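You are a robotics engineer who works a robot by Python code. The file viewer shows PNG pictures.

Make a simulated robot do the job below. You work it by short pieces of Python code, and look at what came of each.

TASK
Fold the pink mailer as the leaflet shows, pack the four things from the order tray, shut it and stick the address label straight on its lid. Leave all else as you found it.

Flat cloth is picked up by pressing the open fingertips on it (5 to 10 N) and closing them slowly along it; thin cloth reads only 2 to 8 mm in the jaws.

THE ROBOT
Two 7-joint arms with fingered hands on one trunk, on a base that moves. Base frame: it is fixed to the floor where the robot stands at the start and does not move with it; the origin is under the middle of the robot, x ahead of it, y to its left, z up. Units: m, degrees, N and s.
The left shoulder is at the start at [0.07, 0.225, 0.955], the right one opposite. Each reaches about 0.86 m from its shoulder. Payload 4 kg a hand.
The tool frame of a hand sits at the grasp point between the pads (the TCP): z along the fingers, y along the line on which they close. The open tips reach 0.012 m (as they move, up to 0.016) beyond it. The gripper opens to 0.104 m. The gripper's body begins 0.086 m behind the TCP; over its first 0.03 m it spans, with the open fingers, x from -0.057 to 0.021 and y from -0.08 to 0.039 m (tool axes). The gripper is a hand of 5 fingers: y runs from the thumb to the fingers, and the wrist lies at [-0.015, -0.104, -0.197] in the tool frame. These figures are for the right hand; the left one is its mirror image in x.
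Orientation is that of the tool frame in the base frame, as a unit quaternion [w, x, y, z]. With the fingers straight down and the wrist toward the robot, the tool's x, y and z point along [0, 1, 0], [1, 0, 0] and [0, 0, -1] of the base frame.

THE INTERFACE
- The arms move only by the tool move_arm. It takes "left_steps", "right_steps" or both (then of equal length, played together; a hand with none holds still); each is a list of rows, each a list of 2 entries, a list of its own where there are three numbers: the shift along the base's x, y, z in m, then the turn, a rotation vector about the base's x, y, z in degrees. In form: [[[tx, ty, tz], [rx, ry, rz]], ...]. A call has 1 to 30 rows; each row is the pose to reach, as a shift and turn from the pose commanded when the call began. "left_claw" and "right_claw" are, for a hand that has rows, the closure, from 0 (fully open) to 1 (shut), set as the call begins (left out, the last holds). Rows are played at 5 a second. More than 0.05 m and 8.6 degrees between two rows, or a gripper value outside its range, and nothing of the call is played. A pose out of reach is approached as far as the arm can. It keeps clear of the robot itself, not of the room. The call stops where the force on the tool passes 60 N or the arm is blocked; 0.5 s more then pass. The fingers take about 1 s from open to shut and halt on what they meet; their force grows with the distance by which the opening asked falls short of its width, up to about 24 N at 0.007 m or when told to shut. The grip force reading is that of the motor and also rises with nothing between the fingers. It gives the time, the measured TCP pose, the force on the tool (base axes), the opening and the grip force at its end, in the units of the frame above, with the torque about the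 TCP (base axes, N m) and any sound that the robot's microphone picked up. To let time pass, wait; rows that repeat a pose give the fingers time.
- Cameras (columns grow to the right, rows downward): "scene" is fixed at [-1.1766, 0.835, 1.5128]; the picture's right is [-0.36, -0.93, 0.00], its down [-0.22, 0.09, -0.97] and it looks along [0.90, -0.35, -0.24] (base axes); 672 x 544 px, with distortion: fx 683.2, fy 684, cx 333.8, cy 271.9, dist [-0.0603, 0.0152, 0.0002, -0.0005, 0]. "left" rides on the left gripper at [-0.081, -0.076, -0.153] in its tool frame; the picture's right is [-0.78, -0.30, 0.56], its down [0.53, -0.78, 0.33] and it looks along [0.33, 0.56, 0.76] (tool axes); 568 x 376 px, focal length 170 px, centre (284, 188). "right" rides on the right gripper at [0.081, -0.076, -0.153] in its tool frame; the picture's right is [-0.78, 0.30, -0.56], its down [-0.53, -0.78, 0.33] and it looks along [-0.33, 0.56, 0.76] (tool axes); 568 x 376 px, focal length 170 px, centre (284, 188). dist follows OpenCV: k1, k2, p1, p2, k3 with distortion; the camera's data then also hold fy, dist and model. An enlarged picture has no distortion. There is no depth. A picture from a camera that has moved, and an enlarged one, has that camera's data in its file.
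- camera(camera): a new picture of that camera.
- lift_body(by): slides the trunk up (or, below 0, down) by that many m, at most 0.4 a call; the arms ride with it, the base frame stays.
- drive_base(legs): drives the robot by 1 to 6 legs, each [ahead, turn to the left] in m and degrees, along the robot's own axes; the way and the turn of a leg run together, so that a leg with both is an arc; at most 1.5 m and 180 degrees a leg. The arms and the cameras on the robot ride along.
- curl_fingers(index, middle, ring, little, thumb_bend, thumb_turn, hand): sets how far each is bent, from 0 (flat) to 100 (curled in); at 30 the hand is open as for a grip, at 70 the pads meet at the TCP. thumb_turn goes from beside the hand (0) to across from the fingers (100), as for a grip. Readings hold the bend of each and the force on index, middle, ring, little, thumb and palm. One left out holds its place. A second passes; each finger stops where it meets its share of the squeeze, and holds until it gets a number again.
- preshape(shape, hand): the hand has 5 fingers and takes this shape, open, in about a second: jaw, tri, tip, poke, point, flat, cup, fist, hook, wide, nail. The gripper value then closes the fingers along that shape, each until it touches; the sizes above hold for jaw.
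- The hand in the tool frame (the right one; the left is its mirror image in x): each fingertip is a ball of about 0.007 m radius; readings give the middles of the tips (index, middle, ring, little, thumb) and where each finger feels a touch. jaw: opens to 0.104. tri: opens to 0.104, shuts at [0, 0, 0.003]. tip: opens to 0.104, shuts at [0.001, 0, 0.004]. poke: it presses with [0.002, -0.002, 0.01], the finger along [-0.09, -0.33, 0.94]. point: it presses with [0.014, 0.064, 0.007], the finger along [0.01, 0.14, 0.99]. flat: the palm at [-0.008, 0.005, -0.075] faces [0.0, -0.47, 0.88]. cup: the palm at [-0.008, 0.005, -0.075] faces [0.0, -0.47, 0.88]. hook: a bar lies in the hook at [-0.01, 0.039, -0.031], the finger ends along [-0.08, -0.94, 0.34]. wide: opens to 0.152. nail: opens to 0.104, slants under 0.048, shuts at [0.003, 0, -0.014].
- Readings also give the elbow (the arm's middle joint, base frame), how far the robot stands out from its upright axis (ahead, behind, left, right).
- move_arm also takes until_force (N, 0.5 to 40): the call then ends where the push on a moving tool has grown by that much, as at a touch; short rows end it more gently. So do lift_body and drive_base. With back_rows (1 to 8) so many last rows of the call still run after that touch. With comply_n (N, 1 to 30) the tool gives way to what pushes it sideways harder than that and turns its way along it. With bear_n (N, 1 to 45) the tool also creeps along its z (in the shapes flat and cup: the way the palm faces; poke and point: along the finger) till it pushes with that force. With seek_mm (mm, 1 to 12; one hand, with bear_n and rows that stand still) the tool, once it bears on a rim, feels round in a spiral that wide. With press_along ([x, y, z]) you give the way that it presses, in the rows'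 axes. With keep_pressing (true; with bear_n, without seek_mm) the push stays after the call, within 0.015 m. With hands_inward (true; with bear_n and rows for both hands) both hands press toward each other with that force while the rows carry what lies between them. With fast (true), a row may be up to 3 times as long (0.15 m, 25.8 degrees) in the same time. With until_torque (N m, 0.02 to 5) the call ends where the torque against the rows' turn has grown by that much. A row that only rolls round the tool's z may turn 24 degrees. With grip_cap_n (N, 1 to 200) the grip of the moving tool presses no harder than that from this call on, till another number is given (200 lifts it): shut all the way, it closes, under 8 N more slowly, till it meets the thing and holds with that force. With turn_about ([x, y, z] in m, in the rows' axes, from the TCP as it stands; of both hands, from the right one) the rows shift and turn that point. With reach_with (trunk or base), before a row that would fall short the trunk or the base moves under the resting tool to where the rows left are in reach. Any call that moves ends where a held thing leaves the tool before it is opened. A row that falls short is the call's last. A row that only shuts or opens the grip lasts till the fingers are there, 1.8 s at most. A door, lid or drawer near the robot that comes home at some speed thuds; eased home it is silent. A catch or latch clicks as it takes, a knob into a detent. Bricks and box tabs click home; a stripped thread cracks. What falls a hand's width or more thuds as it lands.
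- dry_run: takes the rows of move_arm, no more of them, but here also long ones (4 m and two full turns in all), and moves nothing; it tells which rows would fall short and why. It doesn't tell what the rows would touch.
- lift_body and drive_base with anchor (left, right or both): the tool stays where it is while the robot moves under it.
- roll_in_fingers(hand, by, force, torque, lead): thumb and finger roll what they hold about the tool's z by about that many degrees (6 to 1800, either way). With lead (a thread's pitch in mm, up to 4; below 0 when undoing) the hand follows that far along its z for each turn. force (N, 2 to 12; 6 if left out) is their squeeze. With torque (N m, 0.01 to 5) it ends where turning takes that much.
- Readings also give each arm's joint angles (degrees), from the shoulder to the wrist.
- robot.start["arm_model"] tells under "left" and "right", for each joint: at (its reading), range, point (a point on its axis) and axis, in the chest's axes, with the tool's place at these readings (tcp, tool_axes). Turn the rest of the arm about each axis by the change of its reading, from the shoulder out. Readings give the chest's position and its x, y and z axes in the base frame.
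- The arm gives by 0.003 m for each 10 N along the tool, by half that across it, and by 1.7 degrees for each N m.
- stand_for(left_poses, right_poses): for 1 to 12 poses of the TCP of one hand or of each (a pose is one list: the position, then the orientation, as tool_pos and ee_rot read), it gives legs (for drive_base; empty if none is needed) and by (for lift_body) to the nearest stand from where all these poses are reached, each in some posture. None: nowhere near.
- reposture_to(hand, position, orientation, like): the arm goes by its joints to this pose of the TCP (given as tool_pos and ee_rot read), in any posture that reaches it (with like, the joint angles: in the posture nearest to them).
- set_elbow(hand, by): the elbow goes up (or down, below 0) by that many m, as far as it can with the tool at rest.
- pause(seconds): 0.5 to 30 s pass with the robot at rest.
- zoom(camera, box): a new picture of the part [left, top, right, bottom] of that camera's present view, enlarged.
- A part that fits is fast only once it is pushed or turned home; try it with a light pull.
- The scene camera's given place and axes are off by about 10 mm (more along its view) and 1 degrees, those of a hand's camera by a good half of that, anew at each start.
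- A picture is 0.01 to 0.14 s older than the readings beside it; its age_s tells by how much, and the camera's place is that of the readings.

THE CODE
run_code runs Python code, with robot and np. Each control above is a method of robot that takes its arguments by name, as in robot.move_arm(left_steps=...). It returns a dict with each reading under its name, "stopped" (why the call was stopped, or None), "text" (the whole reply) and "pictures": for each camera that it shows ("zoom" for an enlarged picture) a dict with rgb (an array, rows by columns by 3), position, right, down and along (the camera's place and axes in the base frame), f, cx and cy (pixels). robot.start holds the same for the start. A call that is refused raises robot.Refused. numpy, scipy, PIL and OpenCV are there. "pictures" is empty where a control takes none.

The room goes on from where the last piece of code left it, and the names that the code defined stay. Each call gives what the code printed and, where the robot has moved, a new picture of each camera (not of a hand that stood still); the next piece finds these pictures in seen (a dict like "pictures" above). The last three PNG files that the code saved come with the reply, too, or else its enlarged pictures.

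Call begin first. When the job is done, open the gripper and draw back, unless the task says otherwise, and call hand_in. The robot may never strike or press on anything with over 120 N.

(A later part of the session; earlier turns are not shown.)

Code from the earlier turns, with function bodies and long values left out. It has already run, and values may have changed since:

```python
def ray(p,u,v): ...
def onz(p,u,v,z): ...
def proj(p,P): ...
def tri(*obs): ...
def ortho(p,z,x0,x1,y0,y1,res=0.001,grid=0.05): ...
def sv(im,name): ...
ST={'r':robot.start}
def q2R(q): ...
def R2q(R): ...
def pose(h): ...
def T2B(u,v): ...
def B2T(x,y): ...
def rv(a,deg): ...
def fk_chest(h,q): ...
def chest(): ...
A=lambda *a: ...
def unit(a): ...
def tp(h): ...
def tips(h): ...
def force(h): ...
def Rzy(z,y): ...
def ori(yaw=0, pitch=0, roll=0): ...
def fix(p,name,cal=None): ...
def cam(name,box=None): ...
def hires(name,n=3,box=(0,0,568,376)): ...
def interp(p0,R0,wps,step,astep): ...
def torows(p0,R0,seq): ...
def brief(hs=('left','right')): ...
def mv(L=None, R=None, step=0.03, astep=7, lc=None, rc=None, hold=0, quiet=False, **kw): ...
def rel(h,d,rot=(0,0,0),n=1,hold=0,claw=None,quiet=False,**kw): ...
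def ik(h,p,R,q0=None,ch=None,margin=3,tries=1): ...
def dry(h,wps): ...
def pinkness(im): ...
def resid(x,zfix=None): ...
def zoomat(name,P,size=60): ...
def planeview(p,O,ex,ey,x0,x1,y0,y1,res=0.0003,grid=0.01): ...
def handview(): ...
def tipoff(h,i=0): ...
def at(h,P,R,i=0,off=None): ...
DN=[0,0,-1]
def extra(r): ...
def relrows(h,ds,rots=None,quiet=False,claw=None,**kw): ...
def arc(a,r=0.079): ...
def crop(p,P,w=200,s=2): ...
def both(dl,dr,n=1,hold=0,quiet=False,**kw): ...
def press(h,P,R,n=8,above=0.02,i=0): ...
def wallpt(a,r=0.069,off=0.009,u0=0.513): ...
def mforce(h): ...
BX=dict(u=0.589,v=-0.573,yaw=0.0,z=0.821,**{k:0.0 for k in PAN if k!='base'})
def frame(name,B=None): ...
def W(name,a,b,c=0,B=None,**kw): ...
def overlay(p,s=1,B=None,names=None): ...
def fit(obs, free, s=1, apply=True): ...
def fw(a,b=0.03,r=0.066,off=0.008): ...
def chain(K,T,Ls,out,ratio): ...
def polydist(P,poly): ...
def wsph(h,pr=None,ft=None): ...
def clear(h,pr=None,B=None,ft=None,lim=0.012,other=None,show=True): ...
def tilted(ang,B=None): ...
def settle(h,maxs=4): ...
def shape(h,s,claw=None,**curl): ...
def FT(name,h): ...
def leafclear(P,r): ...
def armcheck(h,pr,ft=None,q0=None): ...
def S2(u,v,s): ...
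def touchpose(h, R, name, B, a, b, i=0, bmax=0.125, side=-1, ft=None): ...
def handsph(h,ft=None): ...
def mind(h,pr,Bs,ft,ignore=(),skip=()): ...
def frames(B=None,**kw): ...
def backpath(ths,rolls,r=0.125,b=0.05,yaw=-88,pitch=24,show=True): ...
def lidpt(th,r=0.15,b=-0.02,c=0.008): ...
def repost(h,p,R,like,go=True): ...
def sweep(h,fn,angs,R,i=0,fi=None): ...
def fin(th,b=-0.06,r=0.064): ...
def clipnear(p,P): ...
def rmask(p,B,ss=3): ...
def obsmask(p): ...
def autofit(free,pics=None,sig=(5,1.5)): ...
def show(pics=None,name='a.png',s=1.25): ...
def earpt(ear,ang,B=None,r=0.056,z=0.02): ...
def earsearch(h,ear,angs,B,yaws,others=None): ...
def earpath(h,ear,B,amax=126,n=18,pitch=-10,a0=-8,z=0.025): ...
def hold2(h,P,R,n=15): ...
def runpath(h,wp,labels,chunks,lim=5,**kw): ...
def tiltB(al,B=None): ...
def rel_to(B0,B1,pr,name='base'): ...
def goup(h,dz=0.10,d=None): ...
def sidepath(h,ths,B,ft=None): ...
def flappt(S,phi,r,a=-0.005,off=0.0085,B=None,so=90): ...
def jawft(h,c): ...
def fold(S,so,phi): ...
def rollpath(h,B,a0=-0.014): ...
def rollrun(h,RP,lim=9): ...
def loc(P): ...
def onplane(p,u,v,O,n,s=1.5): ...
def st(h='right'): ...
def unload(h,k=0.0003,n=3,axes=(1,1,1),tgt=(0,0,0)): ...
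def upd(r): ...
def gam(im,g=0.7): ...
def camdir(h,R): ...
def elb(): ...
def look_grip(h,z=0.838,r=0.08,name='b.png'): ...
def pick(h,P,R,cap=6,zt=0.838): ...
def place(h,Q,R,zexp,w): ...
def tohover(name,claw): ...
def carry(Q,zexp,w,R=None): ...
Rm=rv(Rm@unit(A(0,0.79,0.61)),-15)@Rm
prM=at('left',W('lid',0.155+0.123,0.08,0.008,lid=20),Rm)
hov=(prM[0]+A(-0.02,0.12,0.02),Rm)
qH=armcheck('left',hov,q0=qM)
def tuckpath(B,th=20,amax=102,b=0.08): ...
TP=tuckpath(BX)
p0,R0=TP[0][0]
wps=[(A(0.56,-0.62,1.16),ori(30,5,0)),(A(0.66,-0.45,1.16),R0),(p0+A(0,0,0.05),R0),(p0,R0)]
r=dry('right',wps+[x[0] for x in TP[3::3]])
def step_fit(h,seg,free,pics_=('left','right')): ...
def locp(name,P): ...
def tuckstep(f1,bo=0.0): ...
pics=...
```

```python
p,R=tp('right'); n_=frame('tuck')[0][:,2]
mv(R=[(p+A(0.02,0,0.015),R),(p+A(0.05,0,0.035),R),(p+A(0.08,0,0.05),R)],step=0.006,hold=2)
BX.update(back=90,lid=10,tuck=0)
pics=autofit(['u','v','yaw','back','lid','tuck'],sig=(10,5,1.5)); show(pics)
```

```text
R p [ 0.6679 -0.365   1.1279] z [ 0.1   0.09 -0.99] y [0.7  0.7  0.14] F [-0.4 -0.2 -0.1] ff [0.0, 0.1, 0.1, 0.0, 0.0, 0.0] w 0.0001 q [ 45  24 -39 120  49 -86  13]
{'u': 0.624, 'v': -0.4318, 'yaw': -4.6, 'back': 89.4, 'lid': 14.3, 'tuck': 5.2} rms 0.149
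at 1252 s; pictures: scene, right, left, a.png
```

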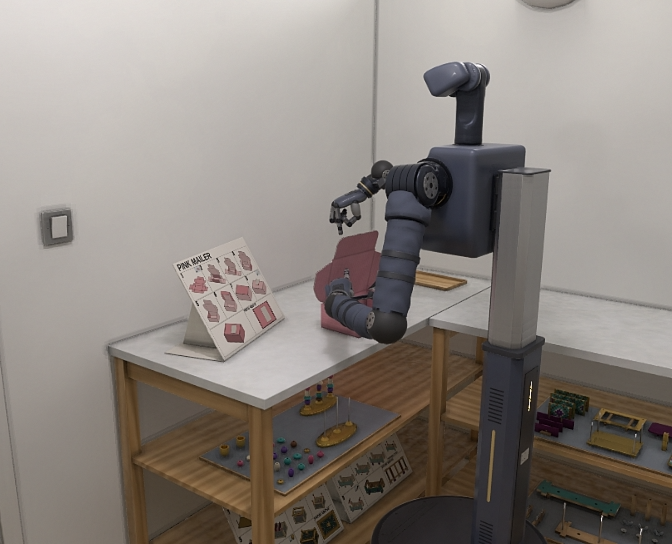

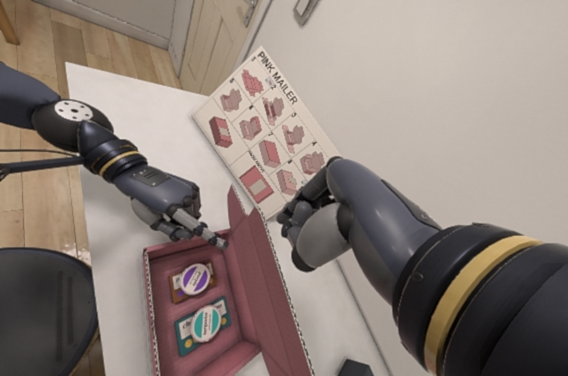

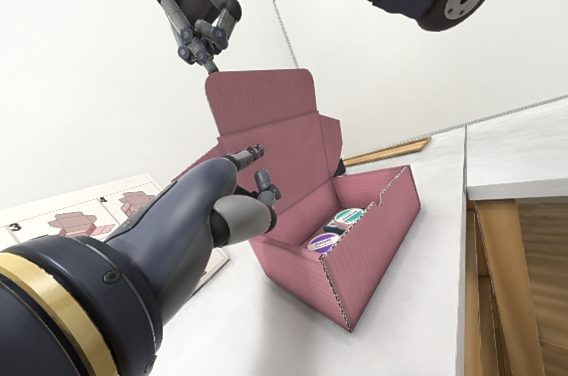

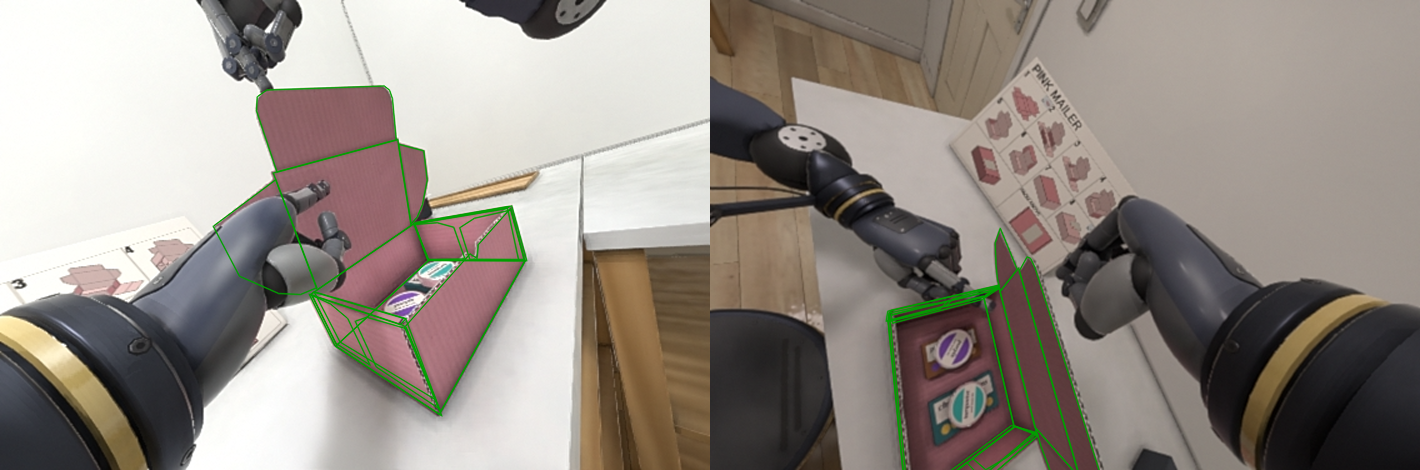

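```python
prM=at('left',W('lid',0.155+0.146,0.075,0.008,lid=21),Rm)
for f in (0,45,60): clear('left',prM,dict(BX,lid=21,tuck=f),lim=0.008)
mv(L=[prM],step=0.008,hold=1,quiet=True)
seg=[(at('right',W('tuck',0.304+0.061,0.075,-0.008,lid=l,tuck=f),ori(45,8,0),0),dict(lid=l,tuck=f)) for l,f in ((10,3),(14,5),(18,8),(21,12),(21,18),(21,24))]
p0,R0=seg[0][0]
mv(R=[(A(p0[0],p0[1],1.13),R0),(p0,R0)],step=0.01,hold=1,quiet=True)
pics=step_fit('right',seg[1:4],['u','v','yaw','lid','tuck','back'])
pics=step_fit('right',seg[4:],['u','v','yaw','lid','tuck','back'])
print(locp('lid',tips('left')[0]),locp('tuck',tips('right')[0]))
show(pics)
```

```text
l lid/index_tip:0 tuck/index_tip:1 tuck/index:6 lid/index:7
l tuck/index:-2 tuck/index_tip:-2 lid/index_tip:0 lid/index:7
l tuck/index:-5 tuck/index_tip:-5 lid/index_tip:0 lid/index:7
{'lid': 21, 'tuck': 12} L [7.2, 0.0, 0.1, 0.1, 0.0, 0.1] R [2.7, 0.0, 0.0, 0.0, 0.1, 0.1] [ 2.7 -0.8  0.7]
{'u': 0.6245, 'v': -0.4326, 'yaw': -4.7, 'lid': 15.0, 'tuck': 23.4, 'back': 92.4} rms 0.135
{'lid': 21, 'tuck': 24} L [6.9, 0.0, 0.0, 0.0, 0.0, 0.0] R [3.3, 0.0, 0.0, 0.0, 0.0, 0.0] [3.3 0.3 1.5]
{'u': 0.6291, 'v': -0.434, 'yaw': -6.2, 'lid': 21.7, 'tuck': 25.0, 'back': 91.0} rms 0.162
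[0.3034 0.0796 0.0094] [ 0.366   0.0752 -0.0138]
at 1259 s; pictures: scene, right, left, a.png
```

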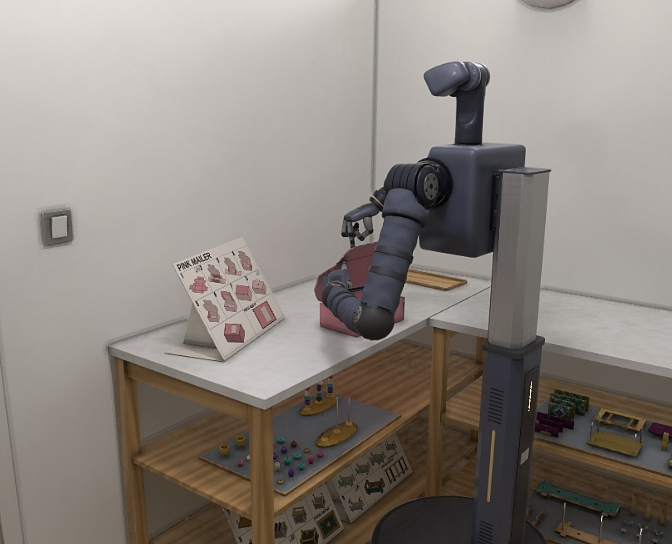

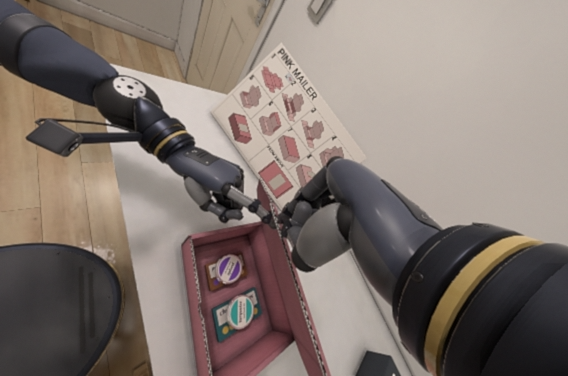

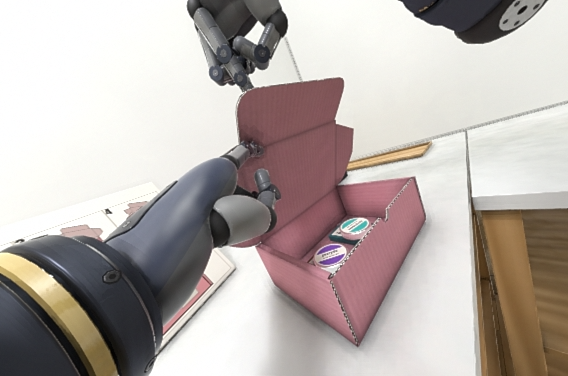

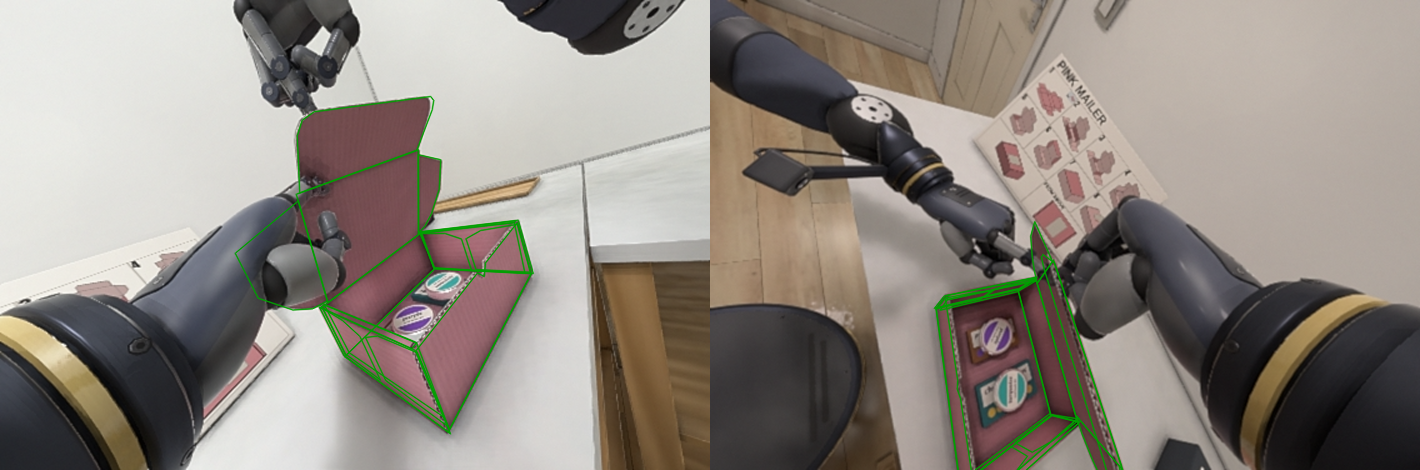

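```python
def tuckstep(f1,bo=0.0,r=0.061):
    m=locp('lid',tips('left')[0]); c=locp('tuck',tips('right')[0]); print('mandrel',np.round(m,3),'pusher',np.round(c,3))
    fs=np.linspace(BX['tuck'],f1,4)[1:]
    seg=[(at('right',W('tuck',0.304+r,m[1]+bo,-0.008,tuck=f),ori(45,8,0),0),dict(tuck=float(f))) for f in fs]
    return step_fit('right',seg,['u','v','yaw','back','lid','tuck'])
for f in (38,50):
    pics=tuckstep(f,0.001)
show(pics)
```

```text
mandrel [0.303 0.08  0.009] pusher [ 0.366  0.075 -0.014]
{'tuck': 38.0} L [5.9, 0.1, 0.0, 0.0, 0.0, 0.1] R [4.9, 0.0, 0.0, 0.1, 0.1, 0.0] [ 3.2 -1.1  3.6]
{'u': 0.6441, 'v': -0.4381, 'yaw': -11.3, 'back': 99.9, 'lid': 14.9, 'tuck': 31.4} rms 0.165
mandrel [0.309 0.082 0.012] pusher [ 0.371  0.079 -0.005]
{'tuck': 50.0} L [6.4, 0.0, 0.0, 0.0, 0.0, 0.0] R [6.0, 0.1, 0.1, 0.0, 0.0, 0.0] [ 2.4 -0.9  6. ]
{'u': 0.6503, 'v': -0.4402, 'yaw': -15.5, 'back': 99.1, 'lid': 19.3, 'tuck': 44.1} rms 0.214
at 1262 s; pictures: scene, right, a.png
```

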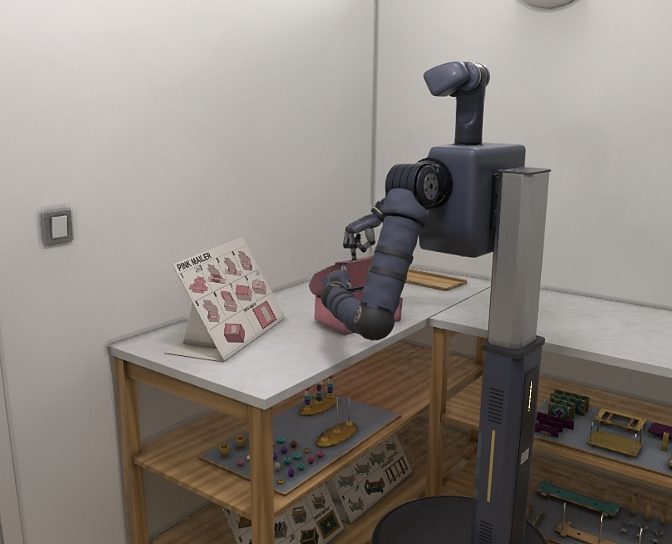

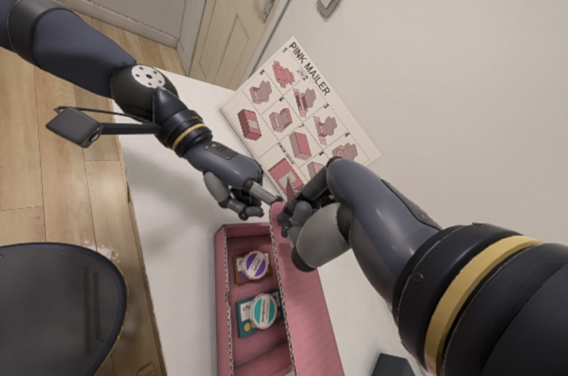

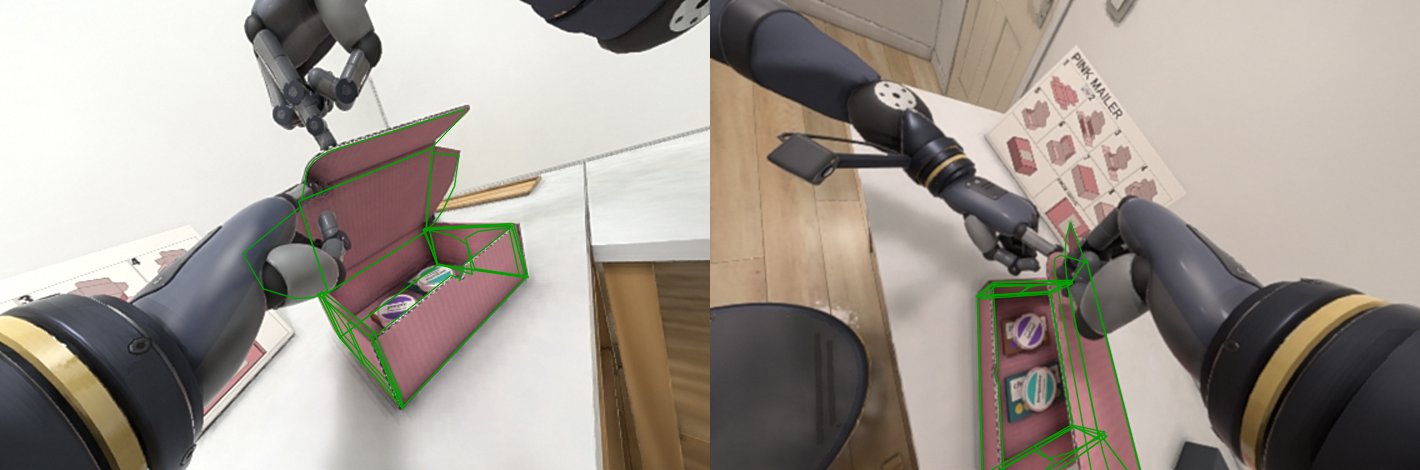

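```python
p,R=tp('right')
mv(R=[(p+A(0.008,0,0.015),R),(p+A(0.025,0,0.04),R),(p+A(0.05,0,0.06),R),(p+A(0.07,0,0.08),R)],step=0.005,hold=2)
p,R=tp('left'); mv(L=[(p+A(-0.02,0.03,-0.01),R),(p+A(-0.03,0.09,-0.01),R)],step=0.008,hold=1)
BX.update(back=90,lid=18,tuck=25)
pics=autofit(['u','v','yaw','back','lid','tuck'],sig=(10,5,1.5)); show(pics)
```

```text
R p [ 0.673  -0.348   1.1386] z [ 0.09  0.1  -0.99] y [0.7  0.7  0.14] F [-0.8  0.  -0.5] ff [0.0, 0.1, 0.0, 0.0, 0.0, 0.1] w 0.0001 q [ 48  21 -40 118  48 -87  14]
L p [ 0.5851 -0.2329  0.9416] z [ 0.26 -0.72 -0.64] y [ 0.52 -0.45  0.72] F [-0.6  0.4 -0.4] ff [0.1, 0.0, 0.1, 0.0, 0.0, 0.0] w 0.0434 q [-18  31 -13 108 118 -34 -82]
{'u': 0.6452, 'v': -0.4293, 'yaw': -10.2, 'back': 92.5, 'lid': 12.0, 'tuck': 27.4} rms 0.201
at 1271 s; pictures: scene, right, left, a.png
```

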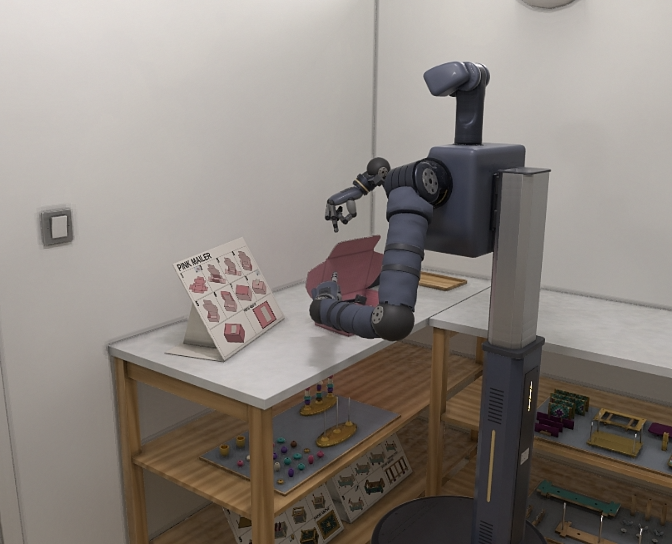

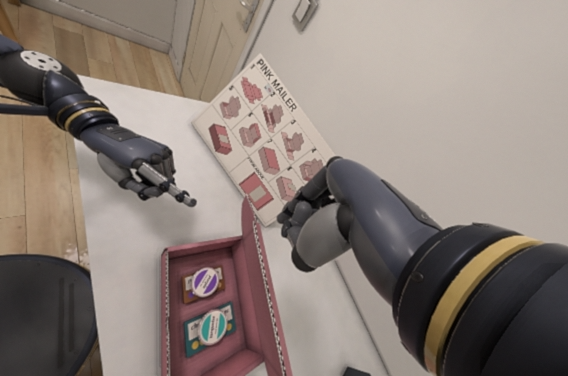

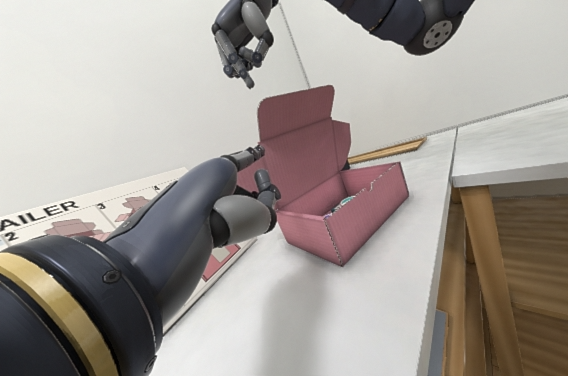

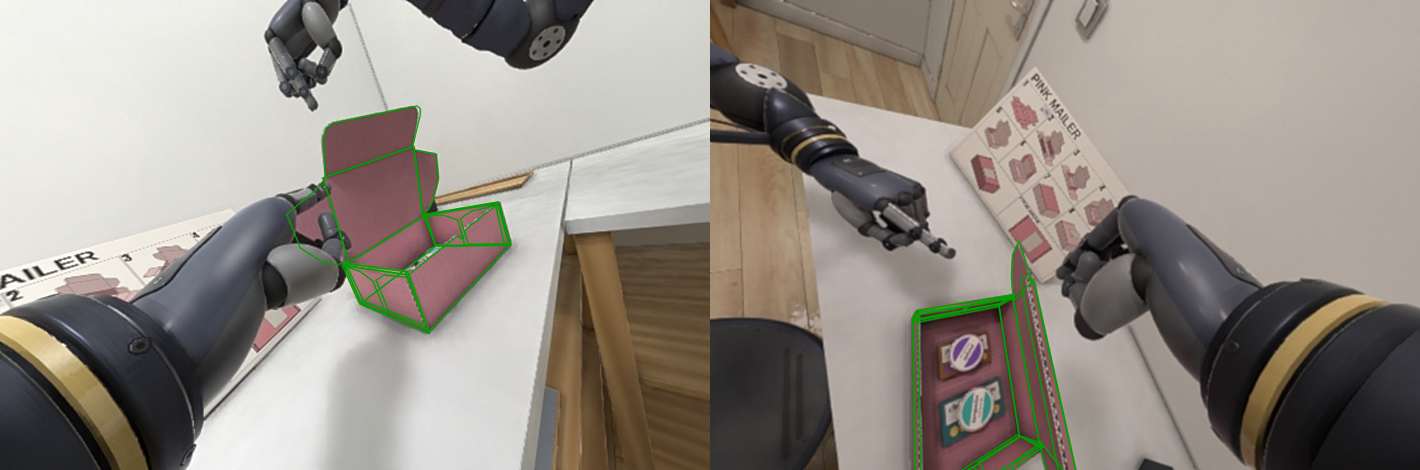

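```python
mv(L=[(A(0.58,-0.22,0.98),ori(-85,15,0))],step=0.015,quiet=True)
shape('left','tri',claw=0.62)
p,R=tp('right'); mv(R=[(A(0.60,-0.48,1.17),ori(20,15,0))],step=0.02,quiet=True)
shape('right','tip',claw=0.9)
pics=autofit(['u','v','yaw','back','lid','tuck']); show(pics)
Rp=ori(-90+BX['yaw'],0,0); Pp=W('base',-0.04,0.1145,0.058)
clear('left',(Pp,Rp),lim=0.02); armcheck('left',(Pp,Rp)); brief()
```

```text
>> right hand out of reach, approached as far as the arm can: row 8 (row 8: joint 4 at its end (1 is at the shoulder); short by 0.014 m and 2.0 degrees)
{'u': 0.6447, 'v': -0.4297, 'yaw': -10.3, 'back': 90.9, 'lid': 14.2, 'tuck': 23.1} rms 0.124
l soL/ring:7 soL/ring_tip:7 spL/ring:7 spL/ring_tip:7 siL/ring:7 siL/ring_tip:8 soL/thumb:15 spL/thumb:15 siL/middle_tip:15 soL/little:16 soL/thumb_tip:16 spL/little:16 spL/thumb_tip:16 siL/little:16 siL/index_tip:16 soL/little_tip:17 spL/little_tip:17 feL/thumb:18 feL/middle_tip:18 siL/little_tip:18 front/index:19 front/index_tip:19 feL/ring:19 feL/thumb_tip:19 feL/ring_tip:19 feL/index_tip:20
l ik 0.0000 [ 35  26 -56  90  71 -68 -53] elbow [0.46 0.03 1.08] wrist [ 0.66 -0.21  1.08] leaf 0.214 0.209 forearm z 0.206
L p [ 0.5816 -0.2188  0.9809] z [ 0.02 -0.26 -0.97] y [ 0.08 -0.96  0.26] F [-0.3  0.7  0.4] ff [0.1, 0.0, 0.1, 0.0, 0.1, 0.0] w 0.0401 q [ 18  52 -37 118  86 -55 -46]
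R p [ 0.6082 -0.4683  1.1676] z [ 0.23  0.09 -0.97] y [0.9  0.37 0.25] F [-0.4 -0.4 -0.2] ff [0.0, 0.0, 0.1, 0.0, 0.0, 0.1] w 0.0101 q [ 35  38 -24 144  42 -95  33]
at 1285 s; pictures: scene, right, left, a.png
```

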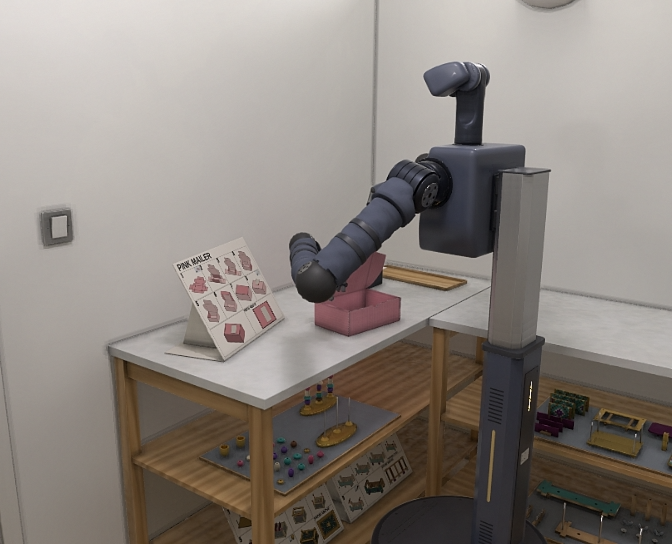

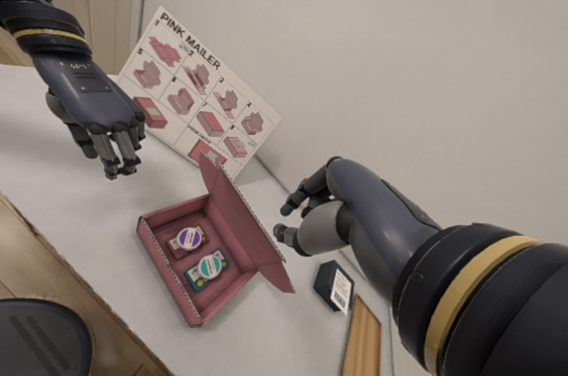

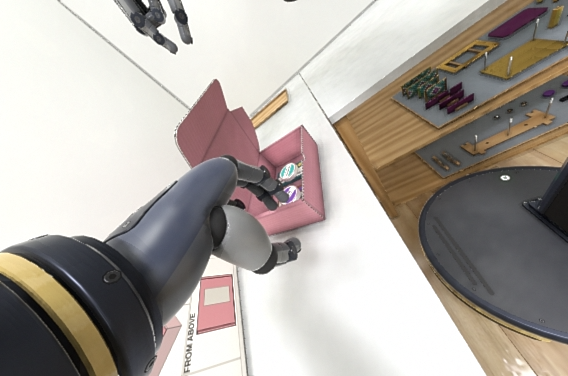

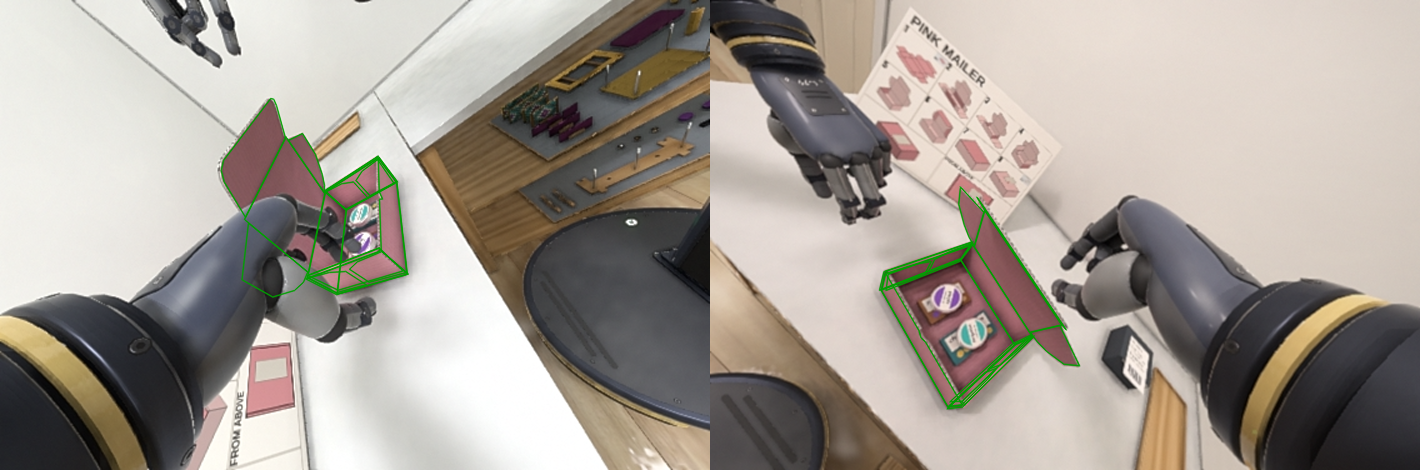

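```python
p,R=tp('right'); mv(R=[(p+A(0.02,-0.1,-0.03),R)],step=0.02,quiet=True)
upd(robot.lift_body(by=0.09)); elb()
Pp=W('base',-0.04,0.1145,0.060)
mv(L=[(Pp+A(0,0,0.06),Rp),(Pp+A(0,0,0.03),Rp),(Pp,Rp)],step=0.015,hold=1,quiet=True)
rel('left',[0,0,0],claw=1,hold=5,grip_cap_n=14,quiet=True); settle('left'); brief(['left'])
B0=dict(BX); pr0=tp('left')
mv(L=[rel_to(B0,dict(B0,yaw=y,u=u,z=0.822),pr0) for y,u in ((-8,0.644),(-4,0.642),(0,0.64))],step=0.005,astep=2,hold=1)
rel('left',[0,0,0],hold=4,bear_n=6,press_along=DN,keep_pressing=True)
BX.update(yaw=-1,u=0.64)
pics=autofit(['u','v','yaw','back','lid','tuck'],sig=(8,4,1.5)); show(pics)
```

```text
elbows [array([0.371, 0.156, 1.215]), array([ 0.293, -0.8  ,  1.223])] chest z 1.4125
L p [ 0.625 -0.311  0.882] z [ 0.  0. -1.] y [-0.18 -0.98  0.  ] F [ 0.7 -1.2  0.7] ff [7.8, 6.8, 0.0, 0.0, 13.3, 0.1] w 0.0029 q [ 31  21 -58  76  71 -60 -65]
L p [ 0.5994 -0.3159  0.8821] z [-0. -0. -1.] y [-0. -1.  0.] F [ 0.5  0.  -0.7] ff [6.9, 7.8, 0.0, 0.0, 14.6, 0.1] w 0.0032 q [ 25  24 -57  86  62 -55 -49]
L p [ 0.6004 -0.3149  0.8815] z [-0. -0. -1.] y [-0. -1.  0.] F [0.5 1.9 5.6] ff [7.4, 8.2, 0.0, 0.0, 15.9, 0.0] w 0.0033 q [ 25  24 -57  85  62 -54 -49]
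{'u': 0.6312, 'v': -0.4299, 'yaw': -4.7, 'back': 89.8, 'lid': 15.5, 'tuck': 18.9} rms 0.144
at 1298 s; pictures: scene, right, left, a.png
```

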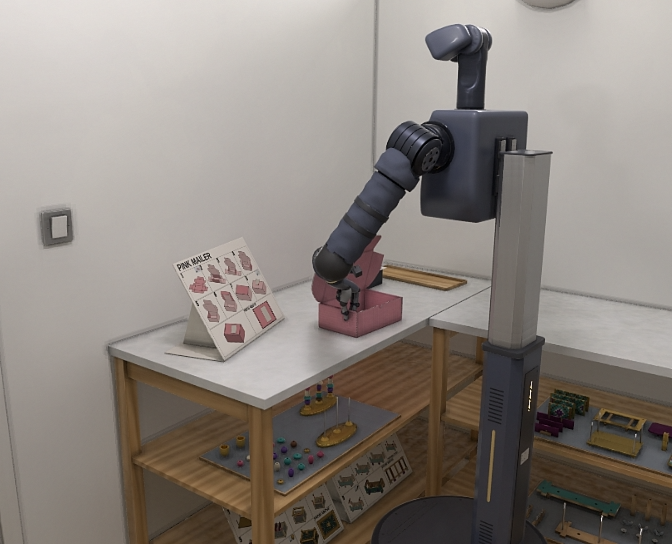

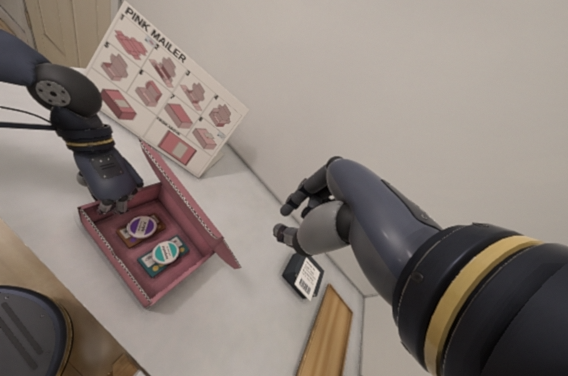

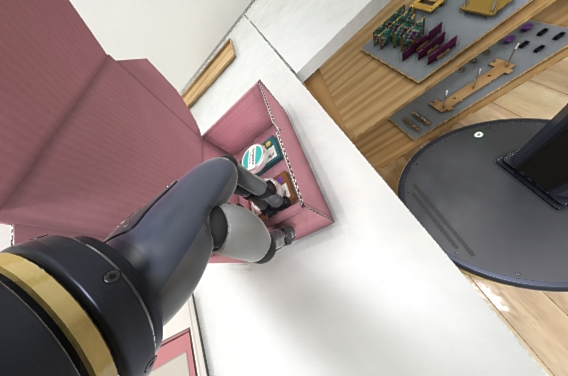

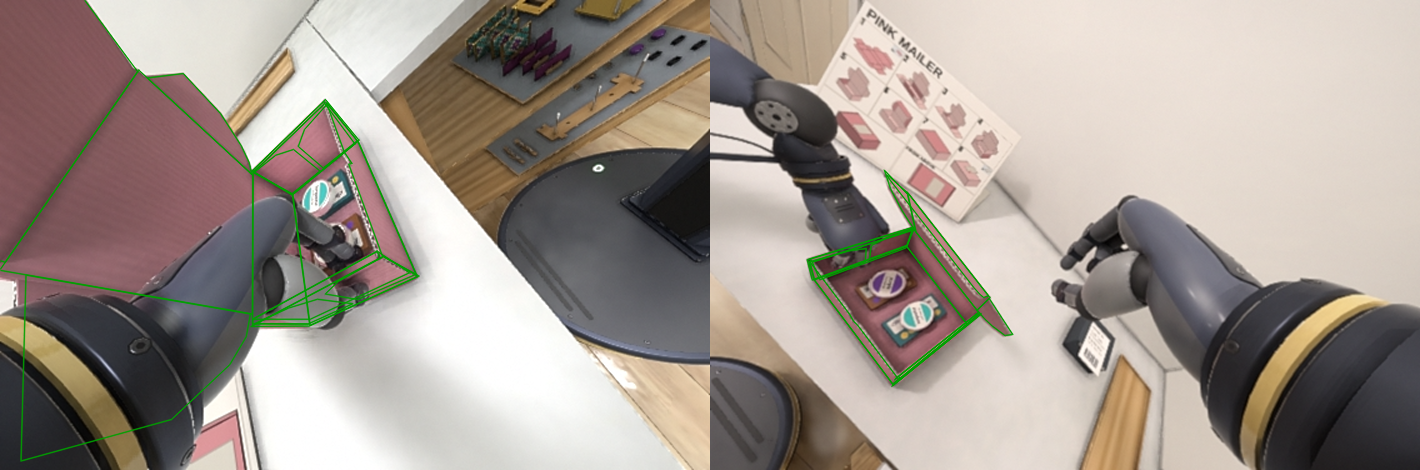

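```python
rel('right',[0,0,0],claw=1,hold=5,grip_cap_n=16,quiet=True); settle('right'); print(ST['r']['right_fingertips'])
ft=np.array(ST['r']['right_fingertips']); GR=(ft[0]+ft[4])/2+A(0,0,0.003)
def edgepose(lid,tuck,pitch,ex=0.0,b=0.0,yaw=None):
    R=ori(BX['yaw'] if yaw is None else yaw,pitch,0); return (W('tuck',0.376+ex,b,0,lid=lid,tuck=tuck)-R@GR,R)
q0=None
for l,f,pt in ((15,21,32),(8,35,32),(2,50,35),(0,70,42),(0,85,48),(0,102,55)):
    pr=edgepose(l,f,pt); clear('right',pr,dict(BX,lid=l,tuck=f),other=wsph('left'),lim=0.008); clear('left',None,dict(BX,lid=l,tuck=f),lim=0.0,show=False); q0=armcheck('right',pr,q0=q0)
pr=edgepose(15.5,21,32,0.03)
wps=[(A(0.61,-0.52,1.17),ori(5,25,0)),pr]
r=dry('right',wps)
if 'every row' in r['text']: mv(R=wps,step=0.015,hold=1)
pics=autofit(['lid','tuck'],[cam('left'),cam('right')]); show(pics)
ps=zoomat('scene',W('tuck',0.376,0),90); sv(overlay(ps,1.5),'b.png')
```

```text
[[0.0026, 0.0023, 0.0033], [-0.0094, -0.0022, -0.0591], [-0.0247, -0.0054, -0.065], [-0.0376, -0.0062, -0.071], [-0.0007, -0.005, 0.0018]]
r tuck/index_tip:-4 tuck/thumb_tip:-3 other/cam/cam:140
r ik 0.0000 [ -5  16 -39 132 -37 -67  45] elbow [ 0.22 -0.62  1.09] wrist [ 0.43 -0.43  1.22] leaf 0.349 0.519 forearm z 0.222
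r tuck/index_tip:-4 tuck/thumb_tip:-3 other/cam/cam:137
r ik 0.0000 [ -3  16 -38 131 -36 -66  45] elbow [ 0.23 -0.62  1.09] wrist [ 0.44 -0.43  1.22] leaf 0.339 0.509 forearm z 0.221
r tuck/index_tip:-4 tuck/thumb_tip:-3 other/cam/cam:124
r ik 0.0000 [ -4  16 -38 128 -40 -61  48] elbow [ 0.22 -0.62  1.09] wrist [ 0.44 -0.43  1.2 ] leaf 0.330 0.500 forearm z 0.222
r tuck/index_tip:-4 tuck/thumb_tip:-3 other/cam/cam:97
r ik 0.0000 [-10  17 -38 124 -55 -50  60] elbow [ 0.19 -0.62  1.1 ] wrist [ 0.43 -0.43  1.16] leaf 0.327 0.495 forearm z 0.225
r tuck/index_tip:-4 tuck/thumb_tip:-3 other/cam/cam:79
r ik 0.0000 [-14  16 -37 118 -72 -43  75] elbow [ 0.17 -0.61  1.1 ] wrist [ 0.42 -0.43  1.11] leaf 0.323 0.488 forearm z 0.228
r tuck/index_tip:-4 tuck/thumb_tip:-3 other/cam/cam:65
r ik 0.0000 [-15  15 -37 109 -93 -41  96] elbow [ 0.16 -0.61  1.1 ] wrist [ 0.41 -0.43  1.07] leaf 0.313 0.471 forearm z 0.196
right hand would fall short: row 1, 2 (row 1: joint 4 at its end (1 is at the shoulder); short by 0.03 m and 8.0 degrees; another posture of the arm reaches the last pose; with reach_with the robot looks for a place from which the rows are in reach)
right fingertips at the last pose, as now bent (base frame): [[0.745, -0.023, 1.13], [0.717, -0.05, 1.181], [0.72, -0.067, 1.185], [0.722, -0.08, 1.189], [0.739, -0.029, 1.128]]
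{'lid': 15.4, 'tuck': 19.0} rms 0.132
at 1301 s; pictures: scene, right, a.png, b.png
```

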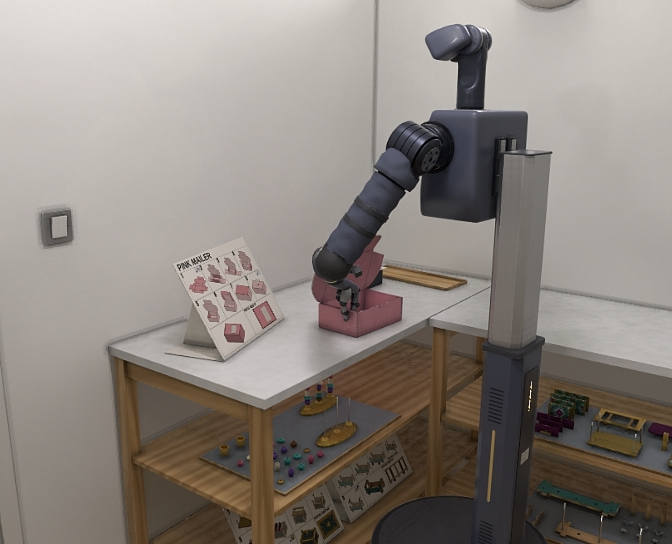

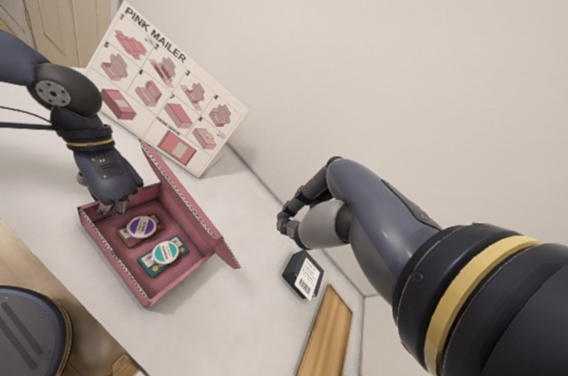

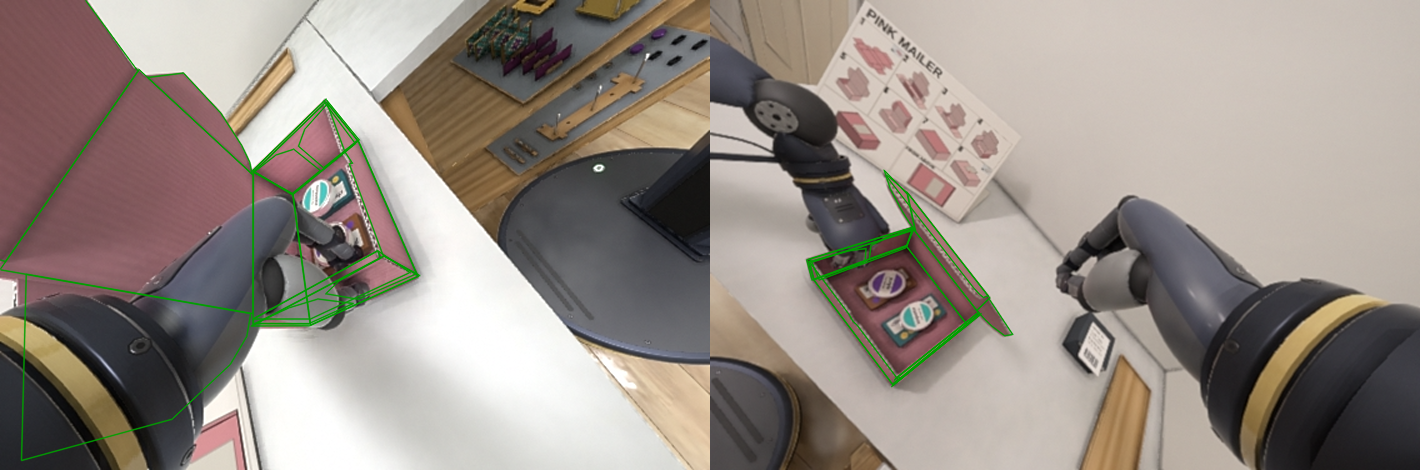

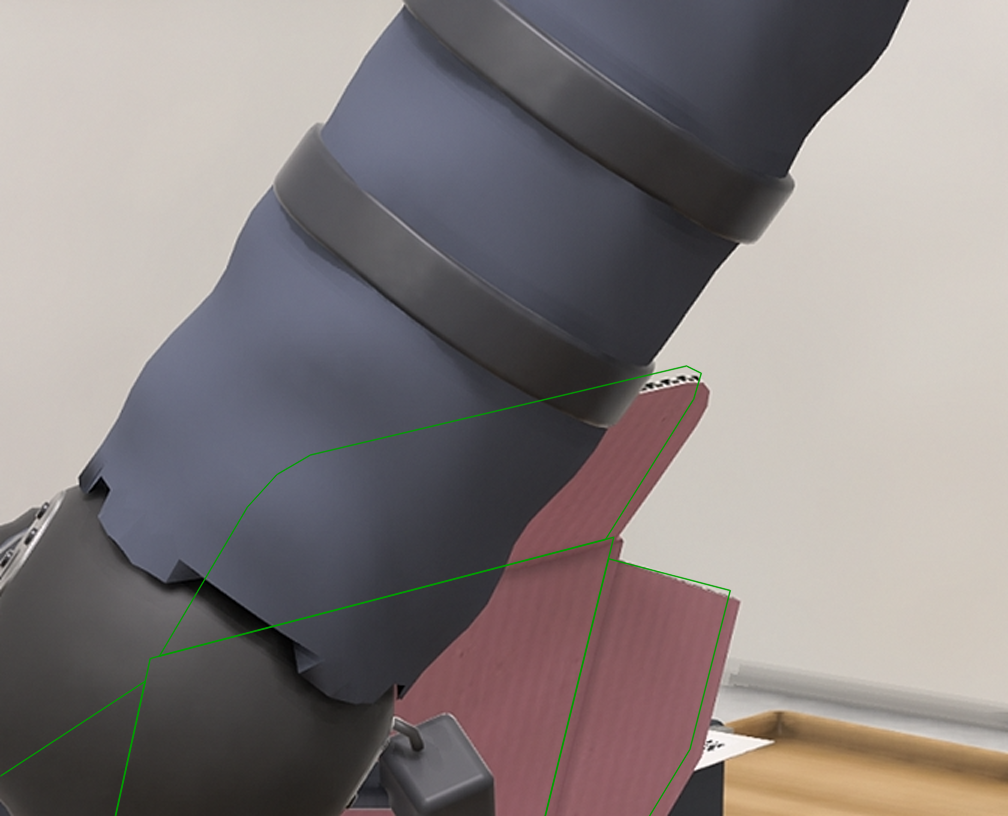

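```python
GR=(ft[0]+ft[4])/2+A(0,0,0.0058)
BX['tuck']=20
bb=0.015
seq=[(15.4,20,25,0.025),(15.4,20,25,0),(8,35,27,0),(2,50,30,0),(0,70,36,0),(0,85,42,0),(0,102,48,0)]
for l,f,pt,ex in seq:
    pr=edgepose(l,f,pt,ex,bb); clear('right',pr,dict(BX,lid=l,tuck=f),other=wsph('left'),lim=0.008); armcheck('right',pr)
wps=[(A(0.65,-0.50,1.17),ori(5,15,0)),edgepose(15.4,20,25,0.025,bb)]
r=dry('right',wps+[edgepose(l,f,pt,ex,bb) for l,f,pt,ex in seq[1:]])
if 'every row' in r['text']: mv(R=wps,step=0.015,hold=1)
pics=autofit(['lid','tuck'],[cam('left'),cam('right')]); show(pics)
ps=zoomat('right',W('tuck',0.376,bb),120); sv(overlay(ps,1.5),'b.png')
```

```text
r other/index_tip/wrist:143
r ik 0.0000 [  9  19 -49 137 -29 -87  47] elbow [ 0.29 -0.64  1.1 ] wrist [ 0.43 -0.41  1.27] leaf 0.365 0.534 forearm z 0.231
r tuck/index_tip:-2 tuck/thumb_tip:-1 other/index_tip/wrist:135
r ik 0.0000 [  6  18 -45 132 -29 -81  46] elbow [ 0.28 -0.63  1.1 ] wrist [ 0.45 -0.42  1.25] leaf 0.345 0.513 forearm z 0.227
r tuck/index_tip:-2 tuck/thumb_tip:-1 other/index_tip/wrist:136
r ik 0.0000 [  4  17 -44 131 -31 -77  46] elbow [ 0.27 -0.62  1.09] wrist [ 0.45 -0.42  1.24] leaf 0.335 0.504 forearm z 0.224
r tuck/index_tip:-2 tuck/thumb_tip:-1 other/cam/cam:129
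r ik 0.0000 [  1  15 -41 128 -35 -70  46] elbow [ 0.25 -0.61  1.09] wrist [ 0.45 -0.42  1.22] leaf 0.326 0.496 forearm z 0.221
r tuck/index_tip:-2 tuck/thumb_tip:-1 other/cam/cam:101
r ik 0.0000 [-10  10 -36 125 -46 -54  47] elbow [ 0.19 -0.58  1.09] wrist [ 0.44 -0.41  1.18] leaf 0.322 0.494 forearm z 0.218
r tuck/index_tip:-2 tuck/thumb_tip:-1 other/cam/cam:78
r ik 0.0000 [-20   1 -28 120 -59 -34  50] elbow [ 0.14 -0.53  1.1 ] wrist [ 0.42 -0.41  1.14] leaf 0.318 0.489 forearm z 0.227
r tuck/index_tip:-2 tuck/thumb_tip:-1 other/cam/cam:58
r ik 0.0001 [-30 -19 -12 113 -91  -4  69] elbow [ 0.11 -0.42  1.13] wrist [ 0.42 -0.41  1.1 ] leaf 0.309 0.476 forearm z 0.225
every row is in reach
right fingertips at the last pose, as now bent (base frame): [[0.761, 0.003, 1.041], [0.722, -0.031, 1.08], [0.724, -0.048, 1.081], [0.726, -0.061, 1.085], [0.756, -0.003, 1.036]]
R p [ 0.6114 -0.4125  1.1322] z [ 0.42 -0.04 -0.91] y [ 0.9  -0.07  0.42] F [0.3 0.5 0.6] ff [0.0, 0.1, 0.0, 0.0, 0.0, 0.1] w 0.0 q [ 10  20 -50 137 -28 -88  48]
{'lid': 14.5, 'tuck': 25.4} rms 0.157
at 1304 s; pictures: scene, right, a.png, b.png
```

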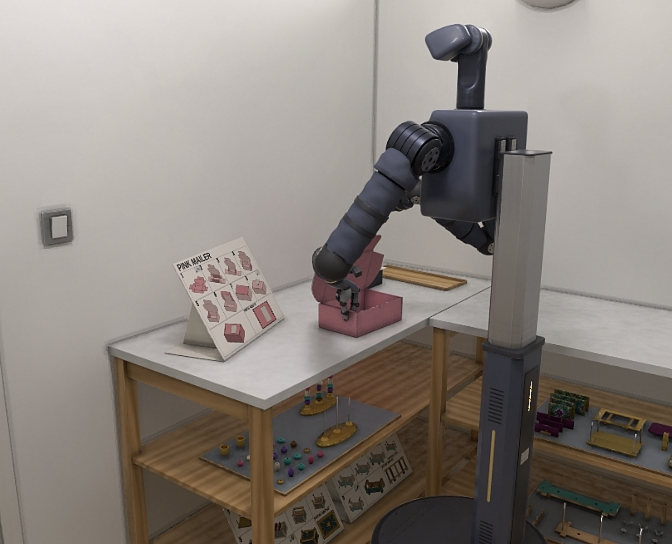

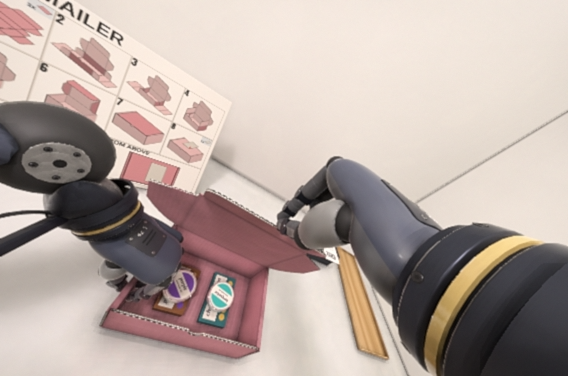

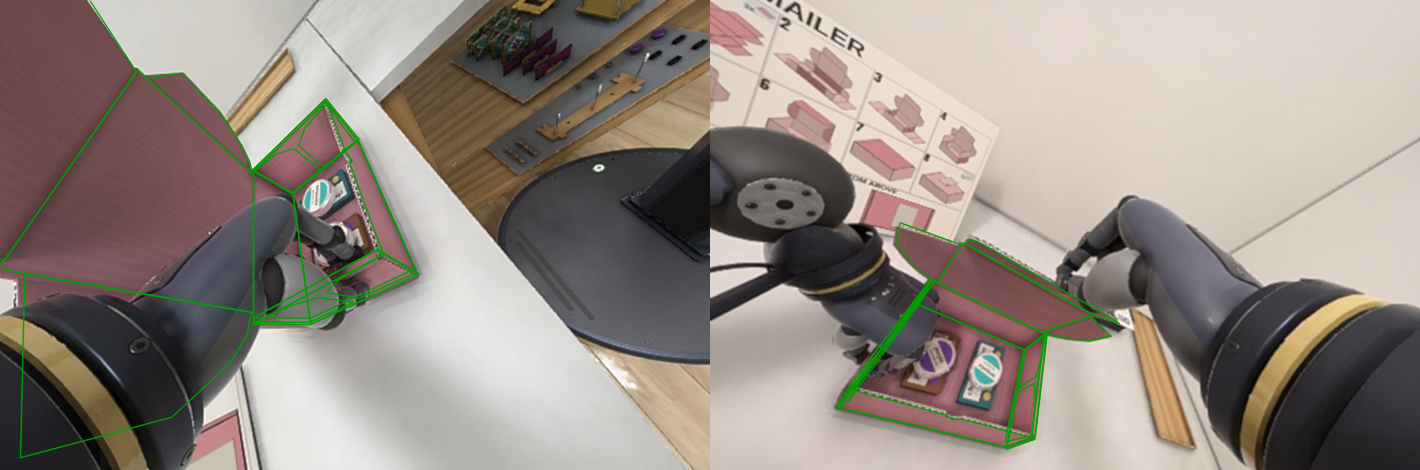

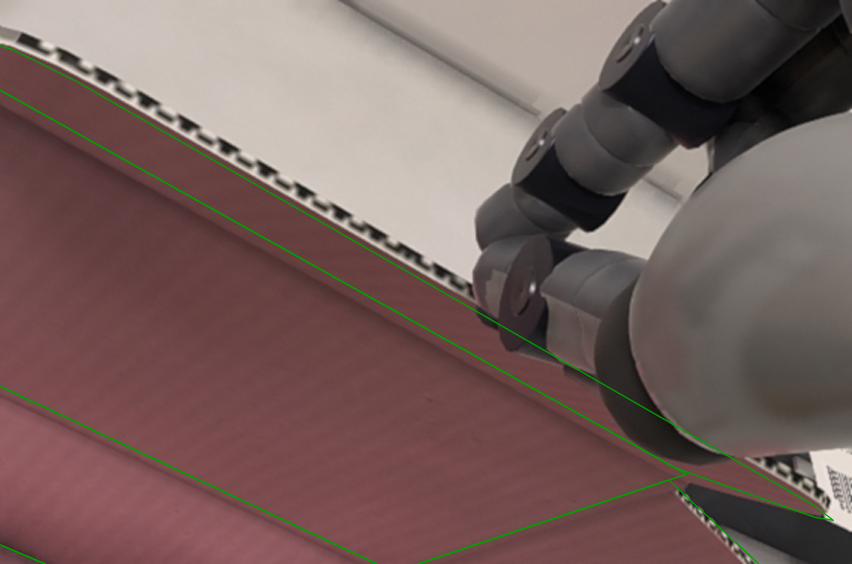

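```python
BX.update(lid=14.5,tuck=24.3)
mv(R=[edgepose(14.5,24.3,27,0.012,bb)],step=0.006,hold=1,quiet=True)
r=mv(R=[edgepose(14.5,24.3,27,-0.003,bb)],step=0.0015,until_force=1.5)
p,R=tp('right'); print(locp('tuck',p+R@GR))
ps=zoomat('right',p+R@GR,60); sv(overlay(ps,1.5),'b.png')
```

```text
STOPPED stopped in row 8 (right hand): the force on the tool changed by as much as was asked; the commanded pose now lies on the row's line, as far along as the tool got
R p [ 0.6213 -0.4151  1.1097] z [ 0.45 -0.03 -0.89] y [ 0.89 -0.07  0.45] F [-0.7 -0.2  1.4] ff [0.1, 0.0, 0.1, 0.1, 0.0, 0.0] w 0.0 q [  8  22 -50 133 -31 -82  52]
[0.3786 0.015  0.0016]
at 1307 s; pictures: scene, right, b.png
```

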